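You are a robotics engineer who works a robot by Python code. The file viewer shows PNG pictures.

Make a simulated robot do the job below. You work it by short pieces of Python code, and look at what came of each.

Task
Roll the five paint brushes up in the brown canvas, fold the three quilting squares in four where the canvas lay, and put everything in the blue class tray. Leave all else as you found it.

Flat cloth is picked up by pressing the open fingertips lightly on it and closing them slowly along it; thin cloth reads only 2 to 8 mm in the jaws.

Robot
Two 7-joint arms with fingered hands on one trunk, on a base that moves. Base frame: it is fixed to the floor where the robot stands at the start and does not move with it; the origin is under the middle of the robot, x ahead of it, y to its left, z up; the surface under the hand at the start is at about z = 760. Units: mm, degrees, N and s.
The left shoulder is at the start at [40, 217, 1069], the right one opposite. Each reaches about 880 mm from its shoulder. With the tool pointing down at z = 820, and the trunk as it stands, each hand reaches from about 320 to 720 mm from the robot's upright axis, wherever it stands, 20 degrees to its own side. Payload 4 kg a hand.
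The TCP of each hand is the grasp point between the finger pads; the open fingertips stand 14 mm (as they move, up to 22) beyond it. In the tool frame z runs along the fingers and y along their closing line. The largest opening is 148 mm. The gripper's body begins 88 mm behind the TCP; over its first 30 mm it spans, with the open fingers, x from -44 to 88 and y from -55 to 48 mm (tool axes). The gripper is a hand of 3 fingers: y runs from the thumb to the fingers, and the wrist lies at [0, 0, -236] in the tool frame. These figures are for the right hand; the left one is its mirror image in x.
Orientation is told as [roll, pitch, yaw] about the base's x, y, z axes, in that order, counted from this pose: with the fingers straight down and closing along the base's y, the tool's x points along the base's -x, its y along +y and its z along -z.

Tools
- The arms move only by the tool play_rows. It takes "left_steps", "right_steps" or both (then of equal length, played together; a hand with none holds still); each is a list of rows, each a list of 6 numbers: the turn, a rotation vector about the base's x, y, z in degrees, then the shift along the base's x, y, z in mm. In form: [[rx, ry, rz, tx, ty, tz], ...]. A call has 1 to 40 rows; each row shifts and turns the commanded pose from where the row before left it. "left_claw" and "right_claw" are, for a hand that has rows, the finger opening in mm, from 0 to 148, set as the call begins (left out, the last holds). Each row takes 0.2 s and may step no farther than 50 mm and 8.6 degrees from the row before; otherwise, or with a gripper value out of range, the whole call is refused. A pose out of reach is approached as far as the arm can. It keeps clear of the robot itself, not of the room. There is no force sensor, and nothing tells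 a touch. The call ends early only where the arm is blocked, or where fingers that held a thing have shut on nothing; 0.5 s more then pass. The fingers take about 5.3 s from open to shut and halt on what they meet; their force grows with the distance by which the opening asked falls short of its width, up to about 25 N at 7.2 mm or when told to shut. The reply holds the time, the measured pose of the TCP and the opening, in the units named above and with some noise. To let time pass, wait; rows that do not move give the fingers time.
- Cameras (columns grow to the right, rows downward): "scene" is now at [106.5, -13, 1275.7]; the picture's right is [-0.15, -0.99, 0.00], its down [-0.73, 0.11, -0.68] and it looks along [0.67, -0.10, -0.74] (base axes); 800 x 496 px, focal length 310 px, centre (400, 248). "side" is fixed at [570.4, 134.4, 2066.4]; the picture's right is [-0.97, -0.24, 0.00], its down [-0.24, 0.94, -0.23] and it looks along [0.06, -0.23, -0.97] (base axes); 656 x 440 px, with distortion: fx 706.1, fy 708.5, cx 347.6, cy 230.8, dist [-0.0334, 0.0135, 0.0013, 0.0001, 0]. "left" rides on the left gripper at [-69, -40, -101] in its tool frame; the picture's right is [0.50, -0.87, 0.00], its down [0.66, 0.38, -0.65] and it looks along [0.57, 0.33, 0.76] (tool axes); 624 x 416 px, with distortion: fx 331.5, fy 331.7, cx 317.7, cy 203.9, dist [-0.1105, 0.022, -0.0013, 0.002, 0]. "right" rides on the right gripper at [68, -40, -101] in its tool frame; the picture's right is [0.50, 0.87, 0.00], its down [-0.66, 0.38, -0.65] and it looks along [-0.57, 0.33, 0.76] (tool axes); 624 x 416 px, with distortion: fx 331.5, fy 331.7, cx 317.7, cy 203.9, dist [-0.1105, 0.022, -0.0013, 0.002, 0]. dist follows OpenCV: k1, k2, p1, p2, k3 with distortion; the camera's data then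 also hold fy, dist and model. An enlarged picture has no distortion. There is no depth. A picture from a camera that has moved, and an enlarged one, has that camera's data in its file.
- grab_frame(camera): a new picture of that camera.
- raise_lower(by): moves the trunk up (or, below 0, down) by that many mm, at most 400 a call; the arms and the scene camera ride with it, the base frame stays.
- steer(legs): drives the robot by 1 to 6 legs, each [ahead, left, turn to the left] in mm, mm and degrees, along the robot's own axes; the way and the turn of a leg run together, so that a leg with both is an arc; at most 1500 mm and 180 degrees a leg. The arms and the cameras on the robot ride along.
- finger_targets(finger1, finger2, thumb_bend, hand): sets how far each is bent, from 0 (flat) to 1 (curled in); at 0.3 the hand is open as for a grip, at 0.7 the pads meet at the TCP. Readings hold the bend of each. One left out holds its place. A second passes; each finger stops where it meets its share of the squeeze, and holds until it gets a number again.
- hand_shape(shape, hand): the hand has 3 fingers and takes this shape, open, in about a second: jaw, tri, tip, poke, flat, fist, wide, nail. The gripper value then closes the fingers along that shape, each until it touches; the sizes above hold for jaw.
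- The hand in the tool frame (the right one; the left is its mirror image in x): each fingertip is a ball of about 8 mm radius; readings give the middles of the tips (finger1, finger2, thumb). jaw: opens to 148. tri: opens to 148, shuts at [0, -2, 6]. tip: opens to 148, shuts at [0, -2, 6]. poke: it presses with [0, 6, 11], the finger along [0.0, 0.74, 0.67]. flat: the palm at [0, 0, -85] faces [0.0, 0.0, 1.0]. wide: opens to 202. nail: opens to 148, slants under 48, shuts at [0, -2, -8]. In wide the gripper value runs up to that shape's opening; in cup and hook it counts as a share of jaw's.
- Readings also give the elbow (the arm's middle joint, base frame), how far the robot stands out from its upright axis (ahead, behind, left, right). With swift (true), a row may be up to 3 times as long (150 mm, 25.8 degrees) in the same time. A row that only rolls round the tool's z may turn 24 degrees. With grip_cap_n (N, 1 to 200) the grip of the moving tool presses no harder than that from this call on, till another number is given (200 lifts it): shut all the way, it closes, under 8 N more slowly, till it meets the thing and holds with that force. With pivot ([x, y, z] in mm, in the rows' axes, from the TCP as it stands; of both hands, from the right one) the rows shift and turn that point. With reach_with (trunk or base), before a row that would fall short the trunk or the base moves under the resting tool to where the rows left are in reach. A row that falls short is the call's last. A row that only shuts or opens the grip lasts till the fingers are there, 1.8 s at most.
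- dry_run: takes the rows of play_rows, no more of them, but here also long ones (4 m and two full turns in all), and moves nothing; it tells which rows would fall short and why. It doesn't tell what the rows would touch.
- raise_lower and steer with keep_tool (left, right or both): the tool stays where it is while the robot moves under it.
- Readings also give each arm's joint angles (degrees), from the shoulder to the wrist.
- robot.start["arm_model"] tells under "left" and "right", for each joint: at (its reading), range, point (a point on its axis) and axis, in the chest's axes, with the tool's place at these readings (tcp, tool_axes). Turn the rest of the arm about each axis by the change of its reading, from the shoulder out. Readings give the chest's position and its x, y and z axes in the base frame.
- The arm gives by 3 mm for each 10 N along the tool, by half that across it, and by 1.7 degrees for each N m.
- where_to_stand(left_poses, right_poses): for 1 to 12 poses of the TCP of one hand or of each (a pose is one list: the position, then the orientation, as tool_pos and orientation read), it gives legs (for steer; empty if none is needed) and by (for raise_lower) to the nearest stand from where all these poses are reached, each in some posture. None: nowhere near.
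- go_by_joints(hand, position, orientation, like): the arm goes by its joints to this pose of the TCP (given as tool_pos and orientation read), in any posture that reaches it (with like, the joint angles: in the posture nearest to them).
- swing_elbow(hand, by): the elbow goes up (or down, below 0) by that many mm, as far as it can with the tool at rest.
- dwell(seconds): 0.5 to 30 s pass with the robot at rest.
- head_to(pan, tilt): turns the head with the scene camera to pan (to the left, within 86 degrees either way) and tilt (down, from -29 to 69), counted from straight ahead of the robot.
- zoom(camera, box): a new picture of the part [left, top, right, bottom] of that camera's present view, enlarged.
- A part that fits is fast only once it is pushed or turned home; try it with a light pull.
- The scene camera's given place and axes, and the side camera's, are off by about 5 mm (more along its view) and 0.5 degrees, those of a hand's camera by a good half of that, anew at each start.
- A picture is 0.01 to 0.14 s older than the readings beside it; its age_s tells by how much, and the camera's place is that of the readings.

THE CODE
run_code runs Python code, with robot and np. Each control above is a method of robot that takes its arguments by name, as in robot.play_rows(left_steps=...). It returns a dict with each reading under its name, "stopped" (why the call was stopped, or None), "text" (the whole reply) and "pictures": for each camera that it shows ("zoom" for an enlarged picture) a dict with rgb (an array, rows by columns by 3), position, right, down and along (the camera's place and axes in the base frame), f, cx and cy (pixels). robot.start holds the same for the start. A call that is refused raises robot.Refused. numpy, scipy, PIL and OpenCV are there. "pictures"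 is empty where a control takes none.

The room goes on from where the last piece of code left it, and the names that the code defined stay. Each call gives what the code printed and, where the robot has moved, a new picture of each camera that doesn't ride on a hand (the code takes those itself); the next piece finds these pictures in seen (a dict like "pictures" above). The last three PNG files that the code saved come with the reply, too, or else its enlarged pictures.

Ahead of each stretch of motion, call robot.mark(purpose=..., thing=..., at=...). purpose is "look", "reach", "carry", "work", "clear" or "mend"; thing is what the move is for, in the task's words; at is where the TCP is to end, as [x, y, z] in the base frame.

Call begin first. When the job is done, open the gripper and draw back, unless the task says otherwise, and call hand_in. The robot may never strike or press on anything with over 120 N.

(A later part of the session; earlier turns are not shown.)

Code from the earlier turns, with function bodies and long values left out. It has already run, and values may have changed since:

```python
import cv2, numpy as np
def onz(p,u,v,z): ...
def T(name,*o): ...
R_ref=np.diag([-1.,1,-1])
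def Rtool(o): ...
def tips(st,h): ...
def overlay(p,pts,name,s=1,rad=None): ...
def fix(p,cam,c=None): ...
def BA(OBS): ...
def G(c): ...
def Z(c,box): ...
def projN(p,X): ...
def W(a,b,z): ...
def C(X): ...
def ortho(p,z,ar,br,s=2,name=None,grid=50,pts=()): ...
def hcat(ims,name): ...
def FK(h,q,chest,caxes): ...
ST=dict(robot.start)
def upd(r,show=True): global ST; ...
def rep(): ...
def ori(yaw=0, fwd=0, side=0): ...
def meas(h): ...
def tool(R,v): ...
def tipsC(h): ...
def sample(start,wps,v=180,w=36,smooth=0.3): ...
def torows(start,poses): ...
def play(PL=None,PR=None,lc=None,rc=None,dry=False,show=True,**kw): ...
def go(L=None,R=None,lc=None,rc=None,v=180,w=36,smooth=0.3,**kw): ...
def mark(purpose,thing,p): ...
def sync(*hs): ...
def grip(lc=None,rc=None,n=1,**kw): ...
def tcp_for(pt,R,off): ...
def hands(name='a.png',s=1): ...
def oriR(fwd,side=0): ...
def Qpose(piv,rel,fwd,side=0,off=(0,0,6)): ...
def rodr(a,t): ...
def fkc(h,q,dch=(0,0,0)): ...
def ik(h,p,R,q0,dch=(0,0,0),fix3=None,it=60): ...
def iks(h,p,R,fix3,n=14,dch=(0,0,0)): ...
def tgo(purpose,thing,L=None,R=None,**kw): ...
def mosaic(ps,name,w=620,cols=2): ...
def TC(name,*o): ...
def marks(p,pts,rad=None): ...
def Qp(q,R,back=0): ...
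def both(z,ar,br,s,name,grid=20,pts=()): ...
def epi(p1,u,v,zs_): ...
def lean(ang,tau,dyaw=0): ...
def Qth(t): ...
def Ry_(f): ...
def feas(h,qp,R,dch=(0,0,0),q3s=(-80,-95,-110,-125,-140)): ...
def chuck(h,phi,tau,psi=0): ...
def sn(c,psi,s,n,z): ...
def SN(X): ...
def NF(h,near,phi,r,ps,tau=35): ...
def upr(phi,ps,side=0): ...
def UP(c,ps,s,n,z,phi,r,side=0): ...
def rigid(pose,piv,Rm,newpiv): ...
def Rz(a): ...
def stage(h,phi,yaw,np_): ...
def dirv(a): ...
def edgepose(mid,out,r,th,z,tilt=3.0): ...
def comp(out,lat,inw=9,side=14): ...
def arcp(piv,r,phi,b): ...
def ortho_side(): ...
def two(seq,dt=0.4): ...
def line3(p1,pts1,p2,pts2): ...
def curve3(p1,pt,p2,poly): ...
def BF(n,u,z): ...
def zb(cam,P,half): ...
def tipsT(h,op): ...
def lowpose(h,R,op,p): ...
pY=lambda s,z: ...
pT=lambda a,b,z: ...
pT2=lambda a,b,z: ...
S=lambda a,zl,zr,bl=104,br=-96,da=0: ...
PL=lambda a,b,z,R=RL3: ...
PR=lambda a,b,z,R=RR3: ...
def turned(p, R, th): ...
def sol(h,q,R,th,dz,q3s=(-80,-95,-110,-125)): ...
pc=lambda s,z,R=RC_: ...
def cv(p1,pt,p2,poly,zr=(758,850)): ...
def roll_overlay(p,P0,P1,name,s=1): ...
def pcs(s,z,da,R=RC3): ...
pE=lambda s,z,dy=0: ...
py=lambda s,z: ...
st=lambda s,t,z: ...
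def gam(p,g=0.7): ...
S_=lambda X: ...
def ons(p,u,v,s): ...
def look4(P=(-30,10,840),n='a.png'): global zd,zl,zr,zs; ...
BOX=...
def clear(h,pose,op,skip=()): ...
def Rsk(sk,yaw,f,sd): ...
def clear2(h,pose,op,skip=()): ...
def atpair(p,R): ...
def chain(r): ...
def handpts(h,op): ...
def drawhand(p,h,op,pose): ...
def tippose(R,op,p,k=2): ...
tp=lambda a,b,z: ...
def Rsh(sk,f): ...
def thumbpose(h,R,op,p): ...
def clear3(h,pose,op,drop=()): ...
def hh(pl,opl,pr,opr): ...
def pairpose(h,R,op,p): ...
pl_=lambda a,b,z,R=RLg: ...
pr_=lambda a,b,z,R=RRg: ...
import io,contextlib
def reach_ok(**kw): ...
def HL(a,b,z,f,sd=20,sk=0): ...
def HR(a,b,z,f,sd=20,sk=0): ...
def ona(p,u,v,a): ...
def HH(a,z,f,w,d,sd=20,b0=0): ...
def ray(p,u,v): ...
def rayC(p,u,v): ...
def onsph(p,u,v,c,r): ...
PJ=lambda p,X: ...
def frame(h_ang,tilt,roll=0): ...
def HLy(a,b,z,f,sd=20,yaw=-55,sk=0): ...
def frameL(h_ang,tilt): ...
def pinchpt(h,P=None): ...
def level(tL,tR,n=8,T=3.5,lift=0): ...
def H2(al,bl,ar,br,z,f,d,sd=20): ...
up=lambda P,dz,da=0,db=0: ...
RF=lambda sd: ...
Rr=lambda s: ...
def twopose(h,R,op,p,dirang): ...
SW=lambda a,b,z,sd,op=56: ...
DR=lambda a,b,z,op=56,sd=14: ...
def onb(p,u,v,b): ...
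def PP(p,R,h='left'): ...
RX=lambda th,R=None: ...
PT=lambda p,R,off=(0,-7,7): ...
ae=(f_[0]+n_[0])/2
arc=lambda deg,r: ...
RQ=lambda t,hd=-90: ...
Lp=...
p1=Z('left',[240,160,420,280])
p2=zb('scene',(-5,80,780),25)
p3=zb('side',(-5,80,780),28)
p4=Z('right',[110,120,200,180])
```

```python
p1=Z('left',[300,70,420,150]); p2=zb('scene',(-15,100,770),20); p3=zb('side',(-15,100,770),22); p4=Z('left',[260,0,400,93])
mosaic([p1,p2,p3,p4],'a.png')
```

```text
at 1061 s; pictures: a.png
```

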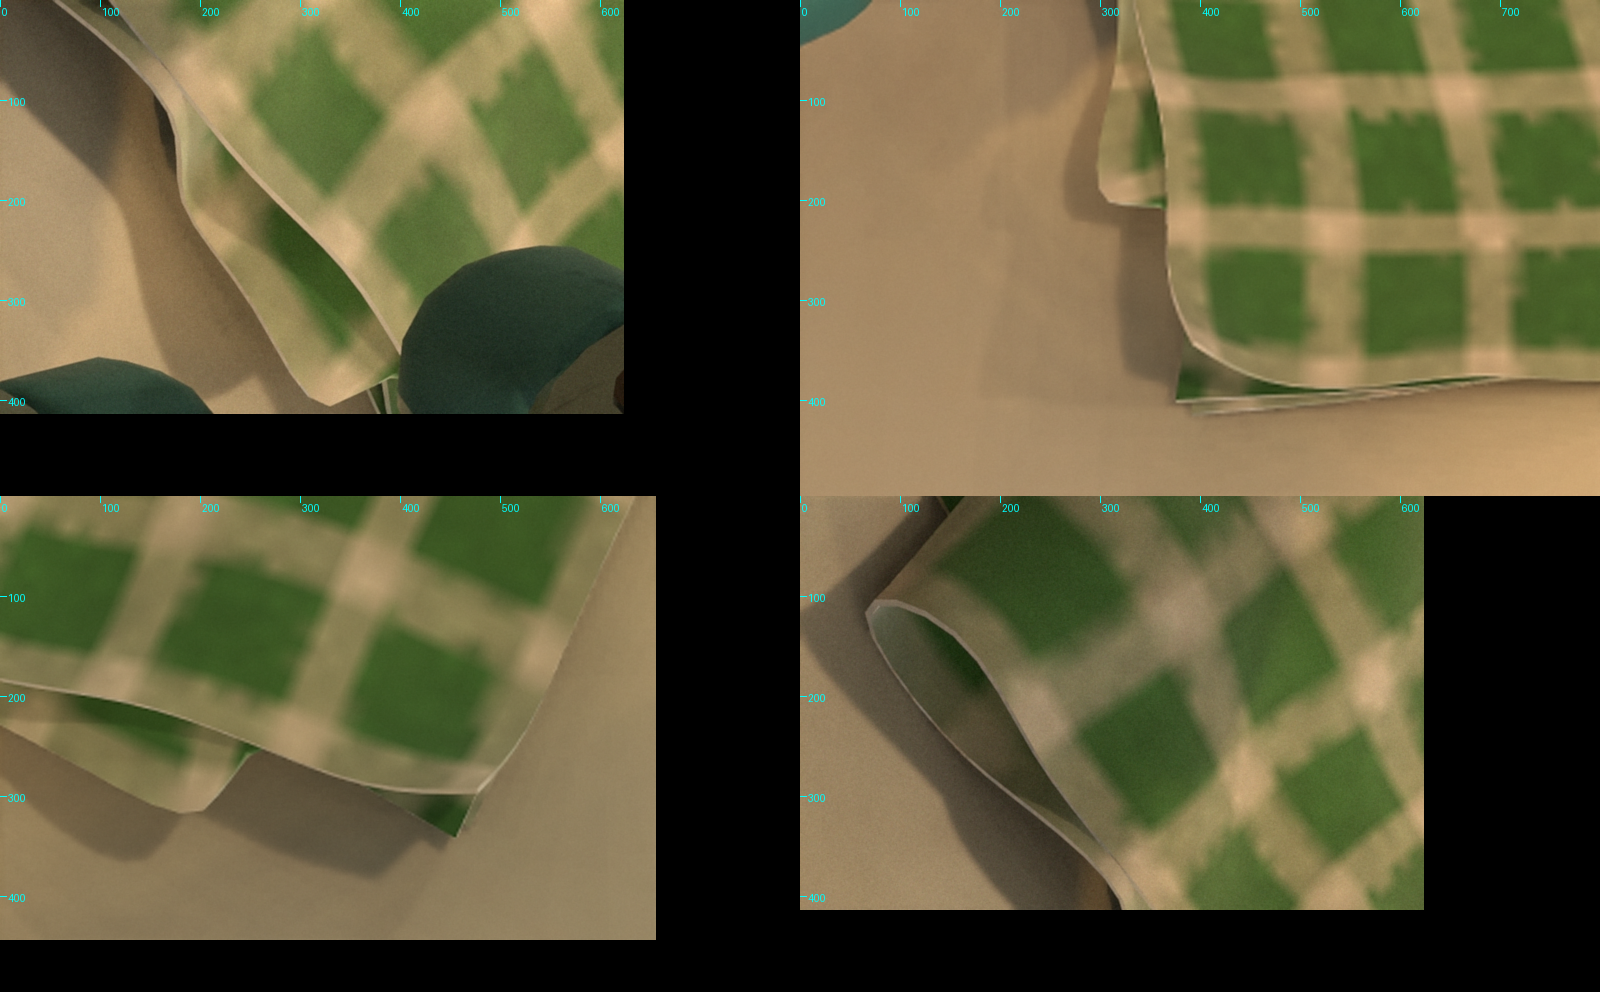

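```python
BOX['rdesk']=([-160,-900,700],[460,-248,767])
S1=G('side'); S0=G('scene')
print('desk edge',[C(onz(S1,u,v,766)).round() for u,v in [(300,158),(400,194),(470,222)]],'cart edge',[C(onz(S1,u,v,760)).round() for u,v in [(300,193),(400,231)]])
RD=frame(90,30,90)
mark('reach','green quilting square',(22,25,771))
upd(robot.finger_targets(finger1=0.68,finger2=0.68,thumb_bend=0.4,hand='right'),False); print(ST['right_fingertips'])
PPR=lambda p,R: PP(p,R,'right')
Lw=Qp((-50,260,990),ori(70,10,-20))
tgo('reach','green quilting square',L=[Lw+(110,)],R=[PPR((20,-60,860),frame(80,26,90))+(150,),PPR((22,22,800),RD)+(100,),PPR((22,24,780),RD)+(40,),PPR((22,24,771.5),RD)+(15,)],w=45)
print(tipsC('right'))
tgo('carry','green quilting square',R=[PPR((22,-172,771.5),RD)+(75,),('wait',0.2),PPR((22,-180,796),RD)+(50,)],smooth=0.25)
both(765,(-60,120),(-260,-50),4,'a.png'); hands('b.png')
```

```text
desk edge [array([ 221., -243.,  766.]), array([  15., -252.,  766.]), array([-128., -253.,  766.])] cart edge [array([ 193., -180.,  760.]), array([ -12., -186.,  760.])]
[[10.5, 6.7, 6.7], [-10.2, 5.2, 5.9], [-0.9, -53.0, 7.3]]
left [-49.3 261.9 996.4] err [ 1.7 -0.1  0.8] [-0.3 -0.2 -0.2] grip 14.3 tipz [ 989.2  991.5 1000.4] q [ 107   64 -123  121 -104   57   15] elb [-270.  538. 1308.]
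right [ 23.1  24.6 780.2] err [ 1.3 -1.4  0.3] [-0.2  0.3 -0.2] grip 57.1 tipz [771.  772.5 807.1] q [  63   20 -100   75 -104   48  -52] elb [-120. -304. 1108.]
[[ 33.6  22.1 771. ]
 [ 12.9  23.1 772.5]
 [ 23.4  83.4 807.1]]
right [  23.3 -179.2  804.1] err [ 1.5 -1.2 -0.3] [-0.2  0.3 -0.2] grip 56.9 tipz [794.9 796.4 831. ] q [ 63  44 -96  81 -91  54 -79] elb [-180. -443. 1142.]
at 1073 s; pictures: scene, side, a.png, b.png
```

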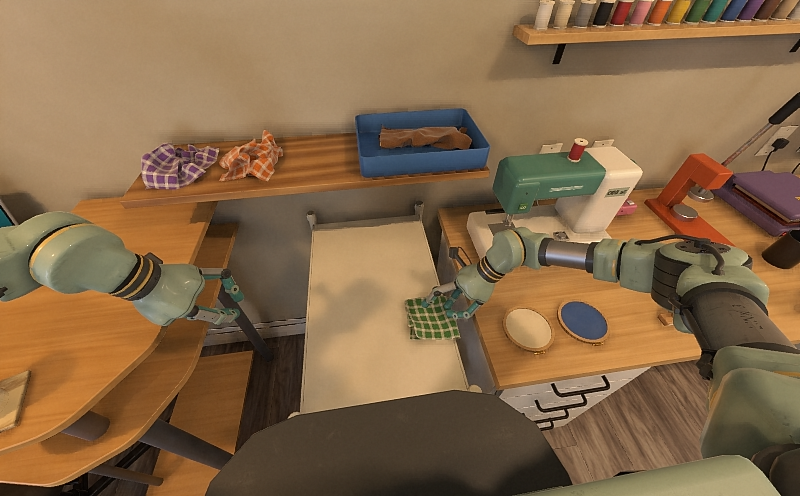

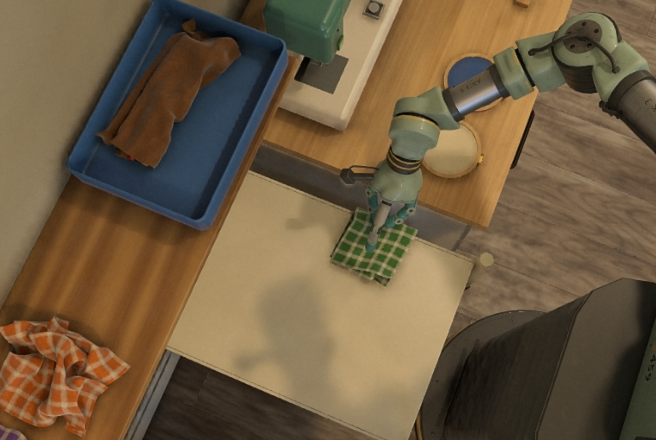

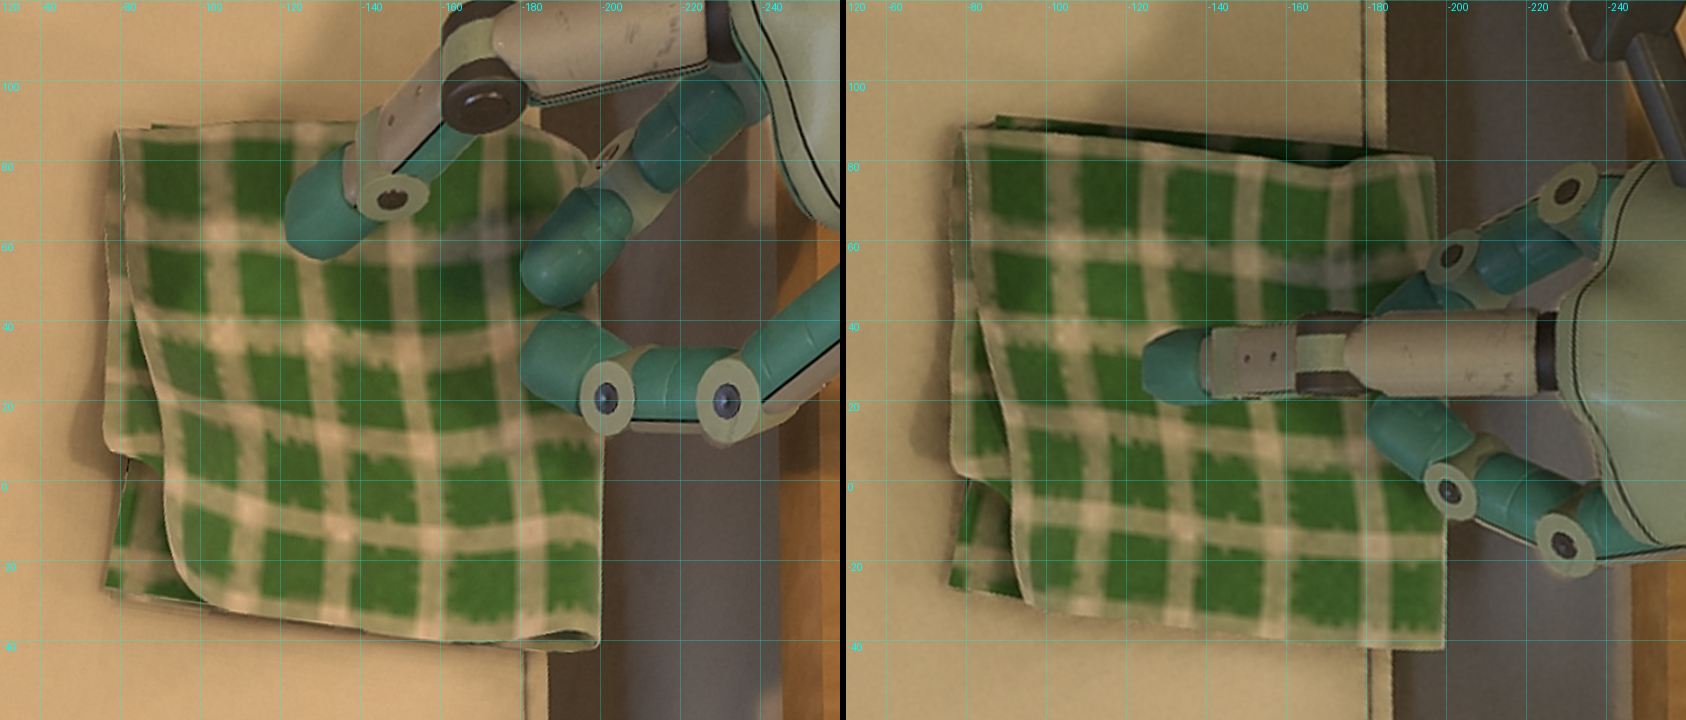

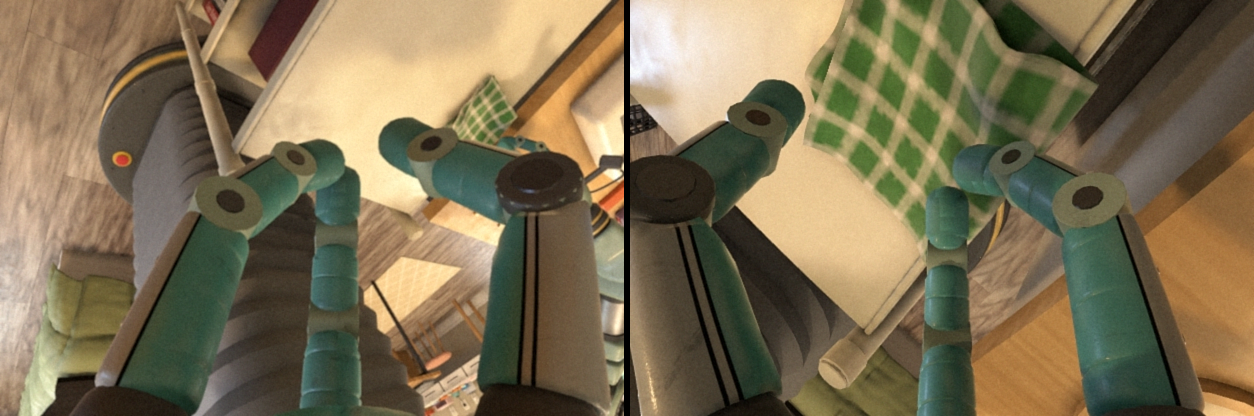

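```python
def clearP(h,pose,ops):
    # hand model with the pair and the thumb at their present radii
    T=np.array(ST[h+'_fingertips']); rp=np.hypot(*T[0,:2]); rt=np.hypot(*T[2,:2])
    H=np.vstack([handpts(h,2*(rp-8))[:24],handpts(h,2*(min(rt,95)-8))[24:]])
    X=pose[0]+pose[1].apply(H[:,:3]@R_ref.T); out=[]
    for k in ops:
        lo,hi=BOX[k]; d=np.linalg.norm(np.maximum(0,np.maximum(np.array(lo)-X,X-np.array(hi))),axis=1)-H[:,3]; out.append(round(d.min()))
    return out
BOX['rdesk']=([-160,-900,740],[460,-250,767]); BOX['cart']=([-172,-186,741],[420,184,760])
RE=frame(90,23,90)
tgo('reach','green quilting square',R=[PPR((24,-162,782),RD)+(50,),PPR((24,-160,770.8),RD)+(20,),('wait',0.1),PPR((24,-171,770.8),RD)+(20,),('wait',0.1),PPR((23,-180,790),RD)+(50,),PPR((22,-215,788),RE)+(60,)],smooth=0.15)
upd(robot.finger_targets(thumb_bend=0.15,hand='right'),False); print(ST['right_fingertips'])
seq=[PPR((22,-222,768),RE),PPR((22,-219,755),RE),PPR((22,-212,749),RE),PPR((22,-198,748),RE),PPR((22,-198,762),RE)]
print([clearP('right',s,('rdesk','cart')) for s in seq])
both(765,(-60,120),(-260,-50),4,'a.png'); hands('b.png')
```

```text
right [  23.7 -212.8  796.1] err [ 1.8 -0.8 -0. ] [ 0.1  0.1 -0.2] grip 56.9 tipz [787.3 788.7 815.9] q [ 66  45 -99  81 -97  56 -75] elb [-179. -448. 1152.]
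[[10.5, 6.7, 6.7], [-10.2, 5.2, 5.9], [0.2, -78.7, 3.6]]
[[9, 29], [2, 20], [2, 14], [13, 4], [21, 4]]
at 1078 s; pictures: scene, side, a.png, b.png
```

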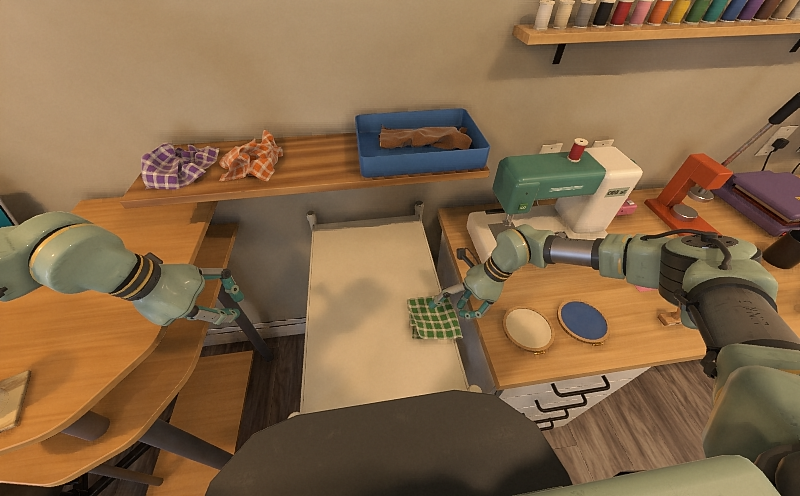

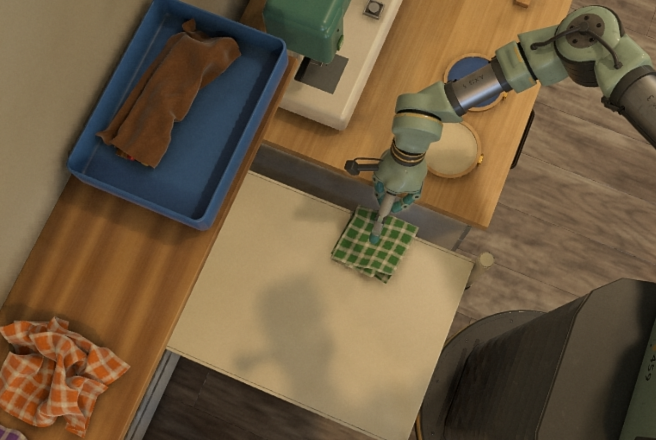

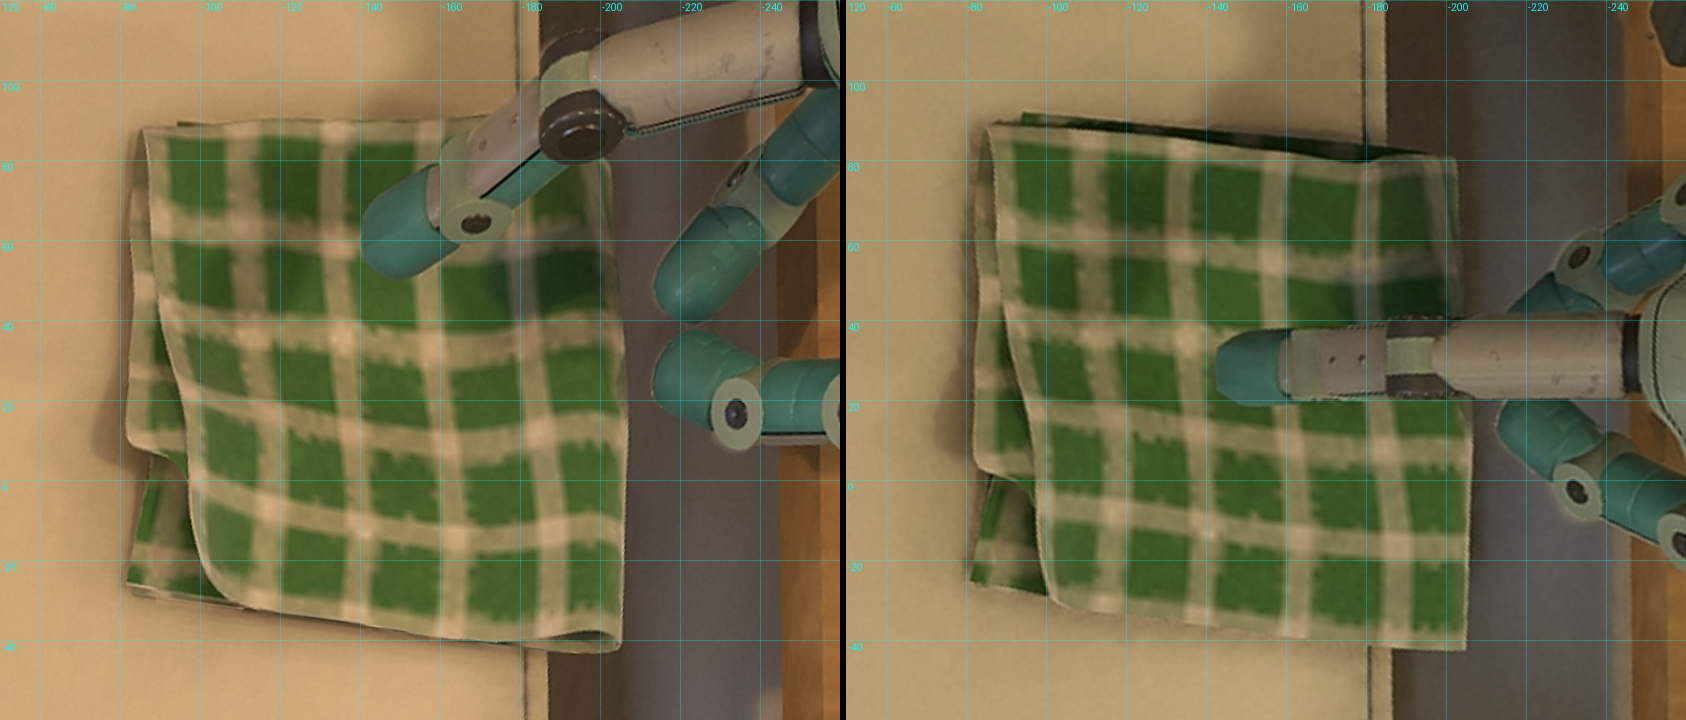

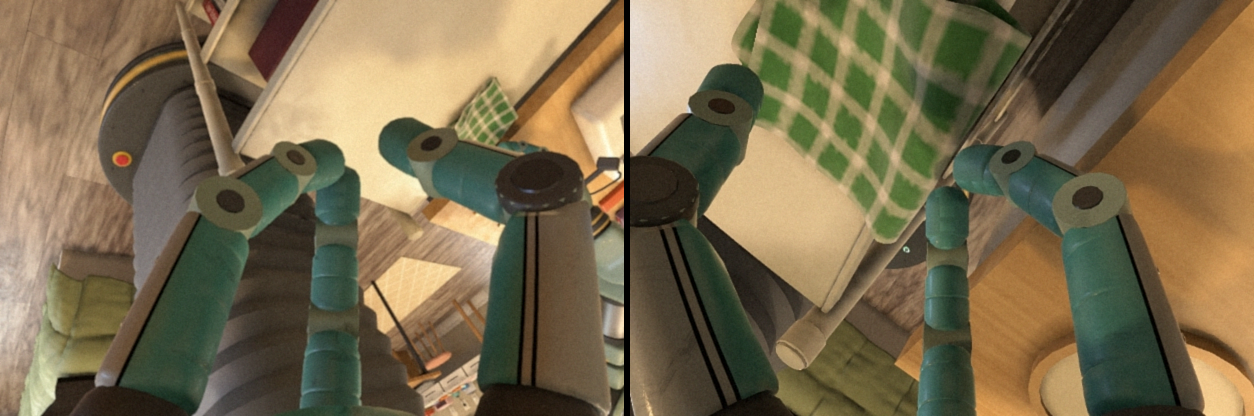

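```python
seq=[PPR((21,-216.5,768),RE)+(35,),PPR((21,-215,756),frame(90,22,90))+(25,),PPR((21,-208,748.5),RE)+(22,),PPR((21,-197.5,748),frame(90,25,90))+(22,),PPR((21,-197,764),frame(90,30,90))+(20,)]
print([clearP('right',s,('rdesk','cart')) for s in seq])
tgo('reach','green quilting square',R=seq,smooth=0.15); print(tipsC('right'))
ps=zb('scene',(20,-180,765),40); pd=zb('side',(20,-180,765),50); mosaic([G('right'),Z('right',[220,60,460,220]),ps,pd],'a.png')
```

```text
[[12, 23], [6, 19], [5, 13], [12, 3], [18, 4]]
right [  22.7 -196.1  772. ] err [ 1.8 -1.1 -0.4] [ 0.1 -0.  -0.1] grip 91.8 tipz [762.8 764.3 825. ] q [ 59  43 -94  75 -88  54 -86] elb [-187. -439. 1122.]
[[  33.1 -198.5  762.8]
 [  12.4 -197.6  764.3]
 [  23.3 -111.8  825. ]]
at 1082 s; pictures: scene, side, a.png
```

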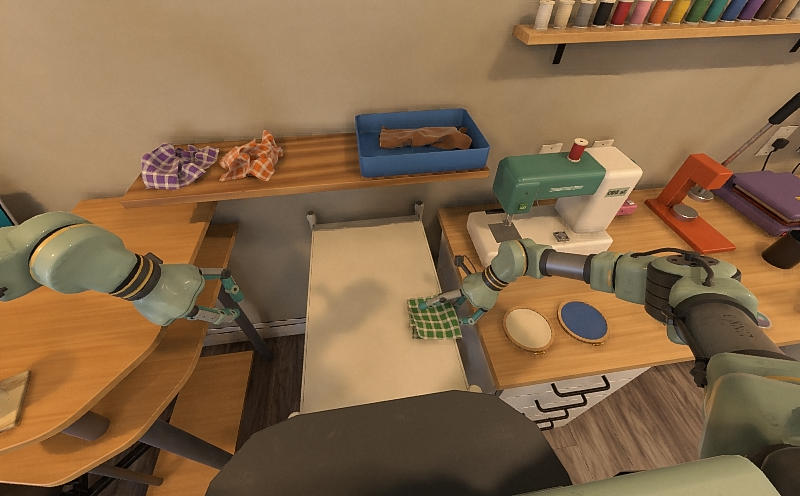

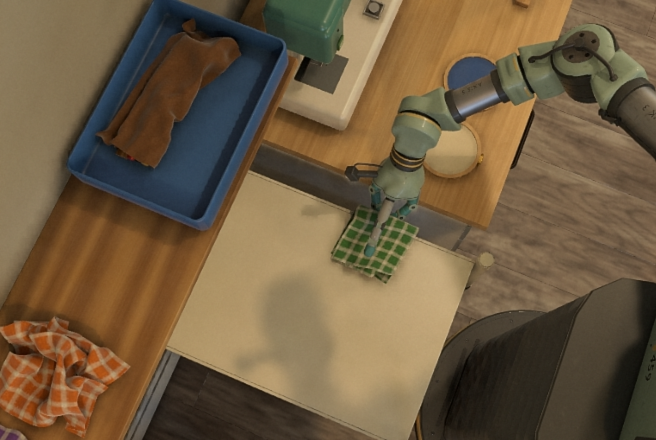

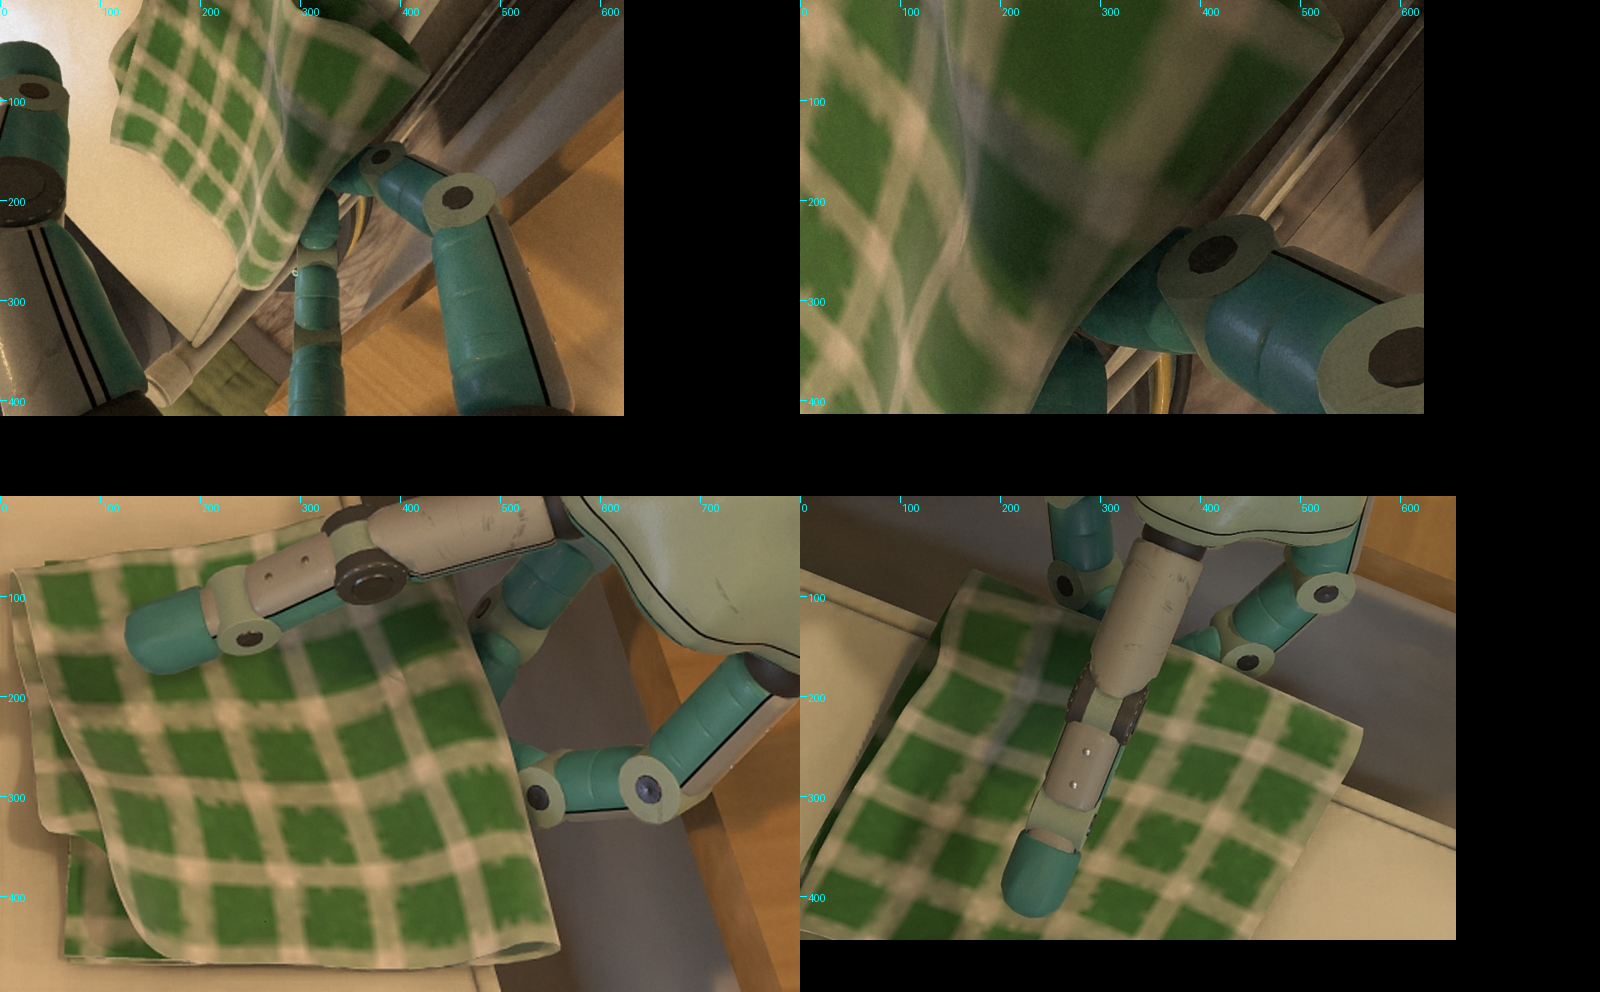

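```python
P0=PPR((21,-197,767),frame(90,40,90)); print(clearP('right',P0,('rdesk','cart')))
tgo('reach','green quilting square',R=[P0+(8,),('wait',0.6)],rc=0,w=8,smooth=0.2,grip_cap_n=9)
print(ST['right_fingertips']); p0=G('right')
T=np.array(ST['right_fingertips']); offR=((T[0]+T[1])/2+T[2])/2; print(offR)
RR_=lambda t: frame(90,t,90)
tgo('carry','green quilting square',R=[PT((22,-185,795),RR_(32),offR)+(50,),PT((22,-150,850),RR_(16),offR)+(80,),PT((22,-105,890),RR_(4),offR)+(80,),PT((22,-90,915),RR_(0),offR)+(60,)],grip_cap_n=9,smooth=0.4)
ps=zb('scene',(20,-90,850),60); pd=zb('side',(20,-90,850),60); mosaic([p0,G('right'),ps,pd],'a.png'); mosaic([G('left')],'b.png',cols=1)
```

```text
[13, 5]
right [  22.2 -197.3  775.3] err [ 1.4 -0.8 -0.4] [ 0.1 -0.  -0.1] grip 8.7 tipz [769.  767.1 786.7] q [  53   44  -86   68  -76   57 -104] elb [-202. -442. 1102.]
[[5.9, 0.9, 7.5], [-6.2, 1.4, 9.5], [-0.1, -24.8, 6.0]]
[ -0.1 -11.8   7.2]
right [  24.5 -102.4  922.3] err [ 2.4 -0.6  0. ] [-0.2  0.1 -0.1] grip 0.0 tipz [914.2 914.  914.9] q [  90   25 -112   95 -115   81  -42] elb [ -91. -338. 1263.]
at 1089 s; pictures: scene, side, a.png, b.png
```

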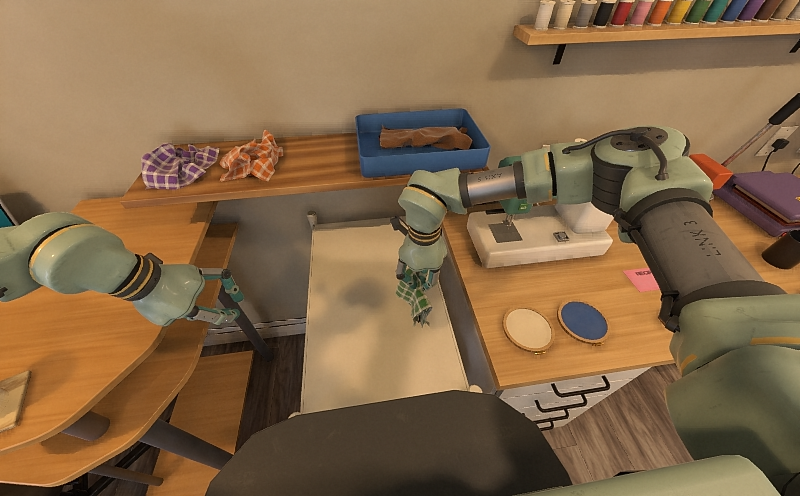

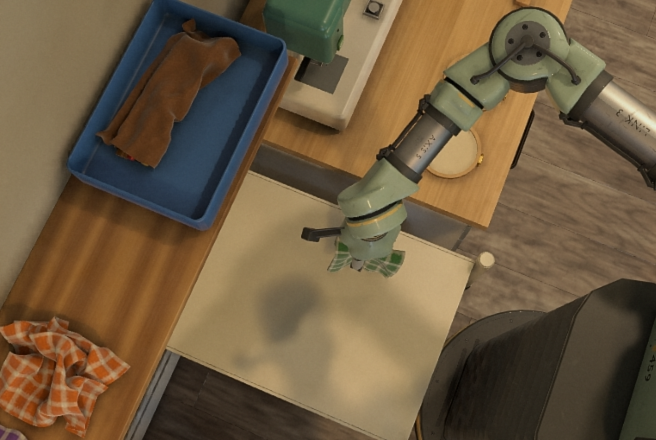

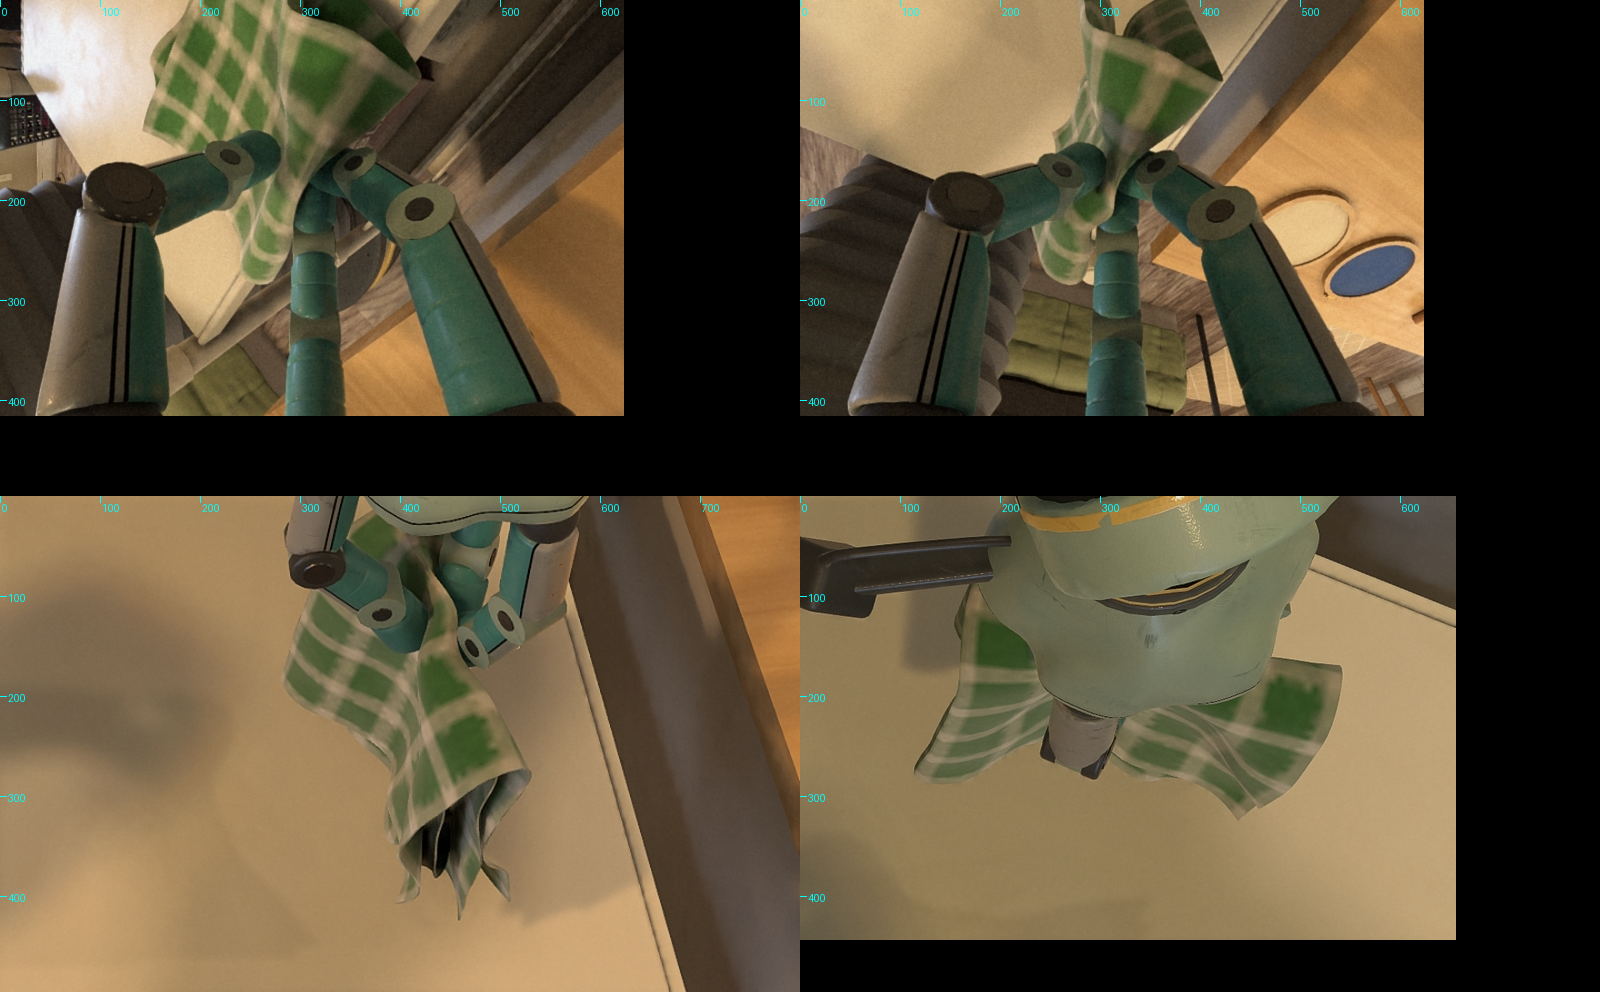

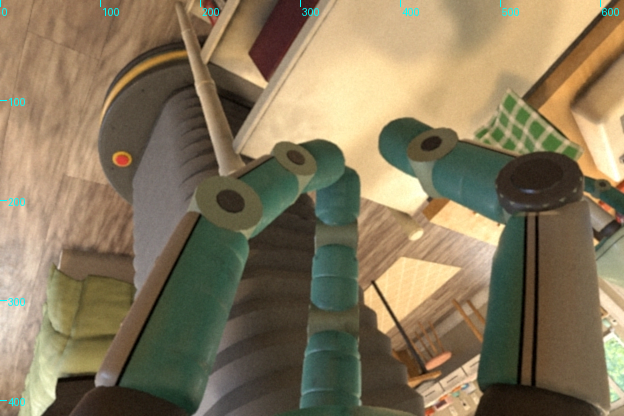

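```python
p1=zb('scene',(-25,-95,815),22); p2=Z('left',[460,75,600,168]); p3=Z('right',[230,0,450,146]); p4=Z('right',[220,100,400,300])
mosaic([p1,p2,p3,p4],'a.png'); print(ST['right_fingertips'])
```

```text
[[5.4, 1.9, 8.1], [-4.9, 3.1, 8.3], [0.0, -11.8, 7.4]]
at 1089 s; pictures: a.png
```

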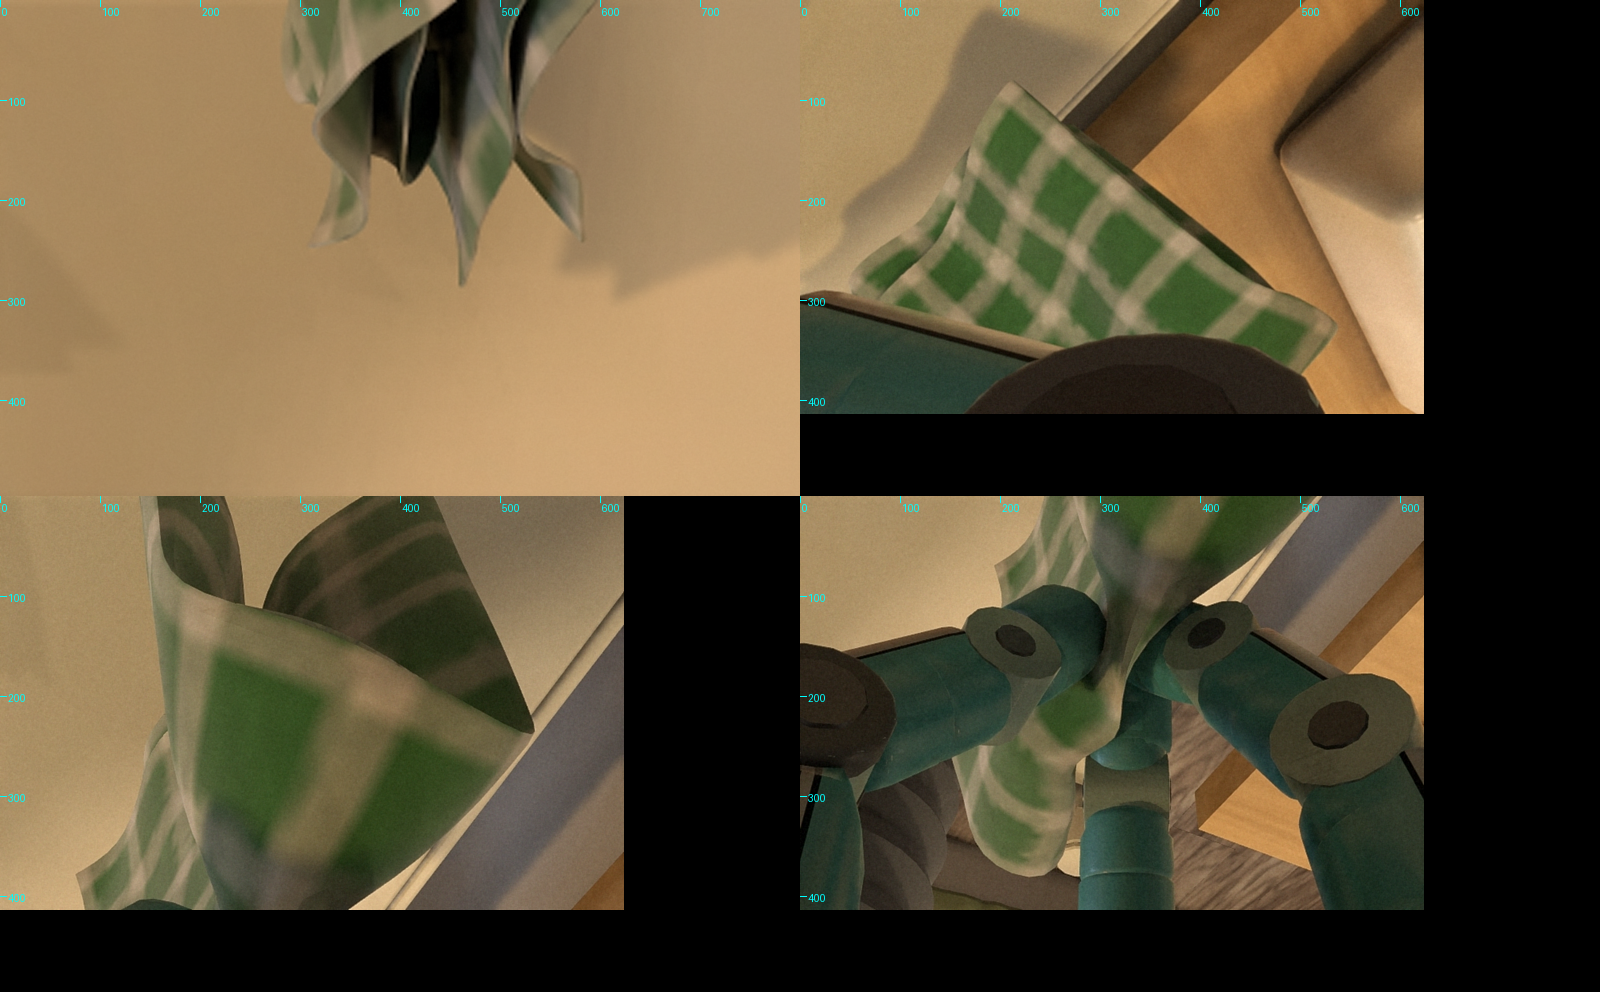

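```python
offR=np.array([0,-4.6,7.8])
upd(robot.finger_targets(finger1=0.68,finger2=0.68,thumb_bend=0.25,hand='left'),False); print(ST['left_fingertips'])
def TH(p,R,h='left'): return (np.array(p,float)-tool(R,np.array(ST[h+'_fingertips'])[2]),R)
Rt=PT((10,-30,960),ori(238),offR)
RC_=frame(-122,52,90); u=dirv(58)
Lp=TH(np.array([10,-30,895])+u*125,RC_); Lin=TH(np.array([10,-30,895])-u*20,RC_)
print(hh(Lin,100,Rt,0),clearP('left',Lp,('desk','shelf','cart')),clearP('left',up(Lin,-70),('desk','shelf','cart')),reach_ok(L=[Lp,Lin,up(Lin,-70)],R=[Rt]))
```

```text
[[-12.3, 6.9, 8.2], [12.3, 6.9, 8.1], [-0.4, -61.8, 6.6]]
13 [140, 15, 73] [250, 116, 3] False
at 1091 s; pictures: scene, side
```

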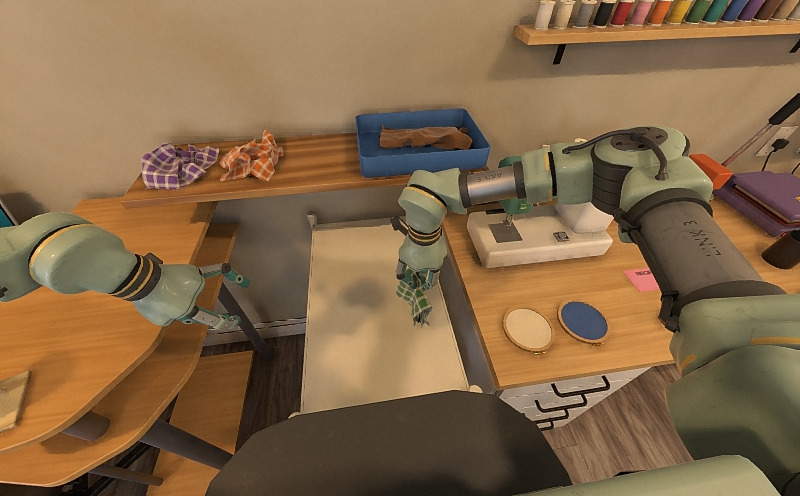

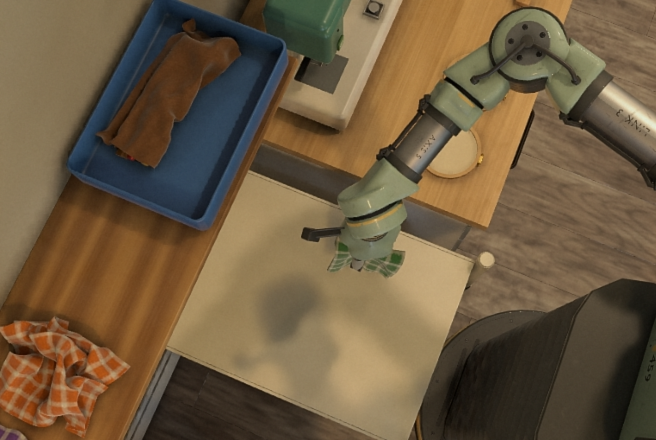

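```python
for yw in (255,240,225):
  for c in ((-20,-30,960),(-20,-70,980)):
    c=np.array(c,float); Rt=PT(c,ori(yw),offR); RC_=frame(yw-360,50,90); u=dirv(yw-180); q=c-np.array([0,0,68])
    Lp=TH(q+u*115,RC_); Lin=TH(q-u*20,RC_)
    with contextlib.redirect_stdout(io.StringIO()): r1=go(R=[Rt],dry=True); r2=go(L=[Lp,Lin,up(Lin,-60)],dry=True)
    print(yw,c,r1['text'].split('\n')[0][:130],'|',r2['text'].split('\n')[0][:150],hh(Lin,100,Rt,0))
```

```text
255 [-20. -30. 960.] every row is in reach | every row is in reach 14
255 [-20. -70. 980.] every row is in reach | every row is in reach 14
240 [-20. -30. 960.] every row is in reach | every row is in reach 14
240 [-20. -70. 980.] every row is in reach | every row is in reach 14
225 [-20. -30. 960.] every row is in reach | left hand would fall short: row 14, 15, 16, 17 (row 14: the arm is stretched; short by 7.0 mm and 3.0 degrees; the last pose is in reach with the trun 14
225 [-20. -70. 980.] every row is in reach | left hand would fall short: row 15, 16, 17 (row 15: the arm is stretched; short by 17.0 mm and 7.0 degrees; the last pose is in reach with the trunk m 14
at 1091 s; pictures: scene, side
```

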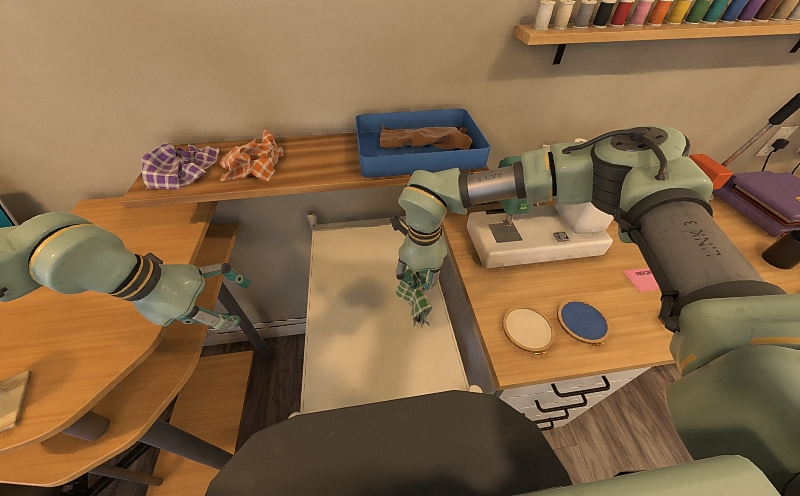

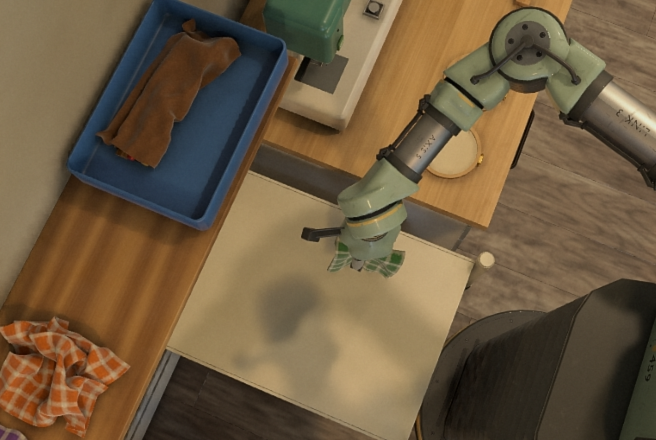

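```python
c=np.array([-20,-30,965.]); Rt=PT(c,ori(250),offR); RC_=frame(-110,48,90); u=dirv(70)
Lp=TH(c+u*125-np.array([0,0,70]),RC_)
tgo('mend','green quilting square',L=[Lp+(110,)],R=[Rt+(60,)],w=32,smooth=0.7,grip_cap_n=9)
print(ST['left_fingertips'],tipsC('left'))
ps=zb('scene',(-10,10,900),75); pd=zb('side',(-10,10,900),75); mosaic([G('left'),G('right'),ps,pd],'a.png')
```

```text
left [ 39.8 130.5 853.9] err [ 1.6 -0.5  0.4] [-0.1  0.3 -0.1] grip 75.8 tipz [845.6 845.3 913.5] q [  68   29 -100   54  -64   80 -130] elb [-139.  377. 1144.]
right [-13.2 -33.3 972.2] err [ 2.5 -1.7 -0.6] [-0.3  0.1 -0.2] grip 0.0 tipz [964.1 963.  964.8] q [ 100   16 -115  102 -108   79  -99] elb [ -79. -284. 1318.]
[[-9.9, 6.0, 5.7], [9.8, 6.4, 5.8], [-0.1, -83.6, 4.1]] [[ 49.  126.9 845.6]
 [ 30.5 133.9 845.3]
 [ 19.9  75.2 913.5]]
at 1095 s; pictures: scene, side, a.png
```

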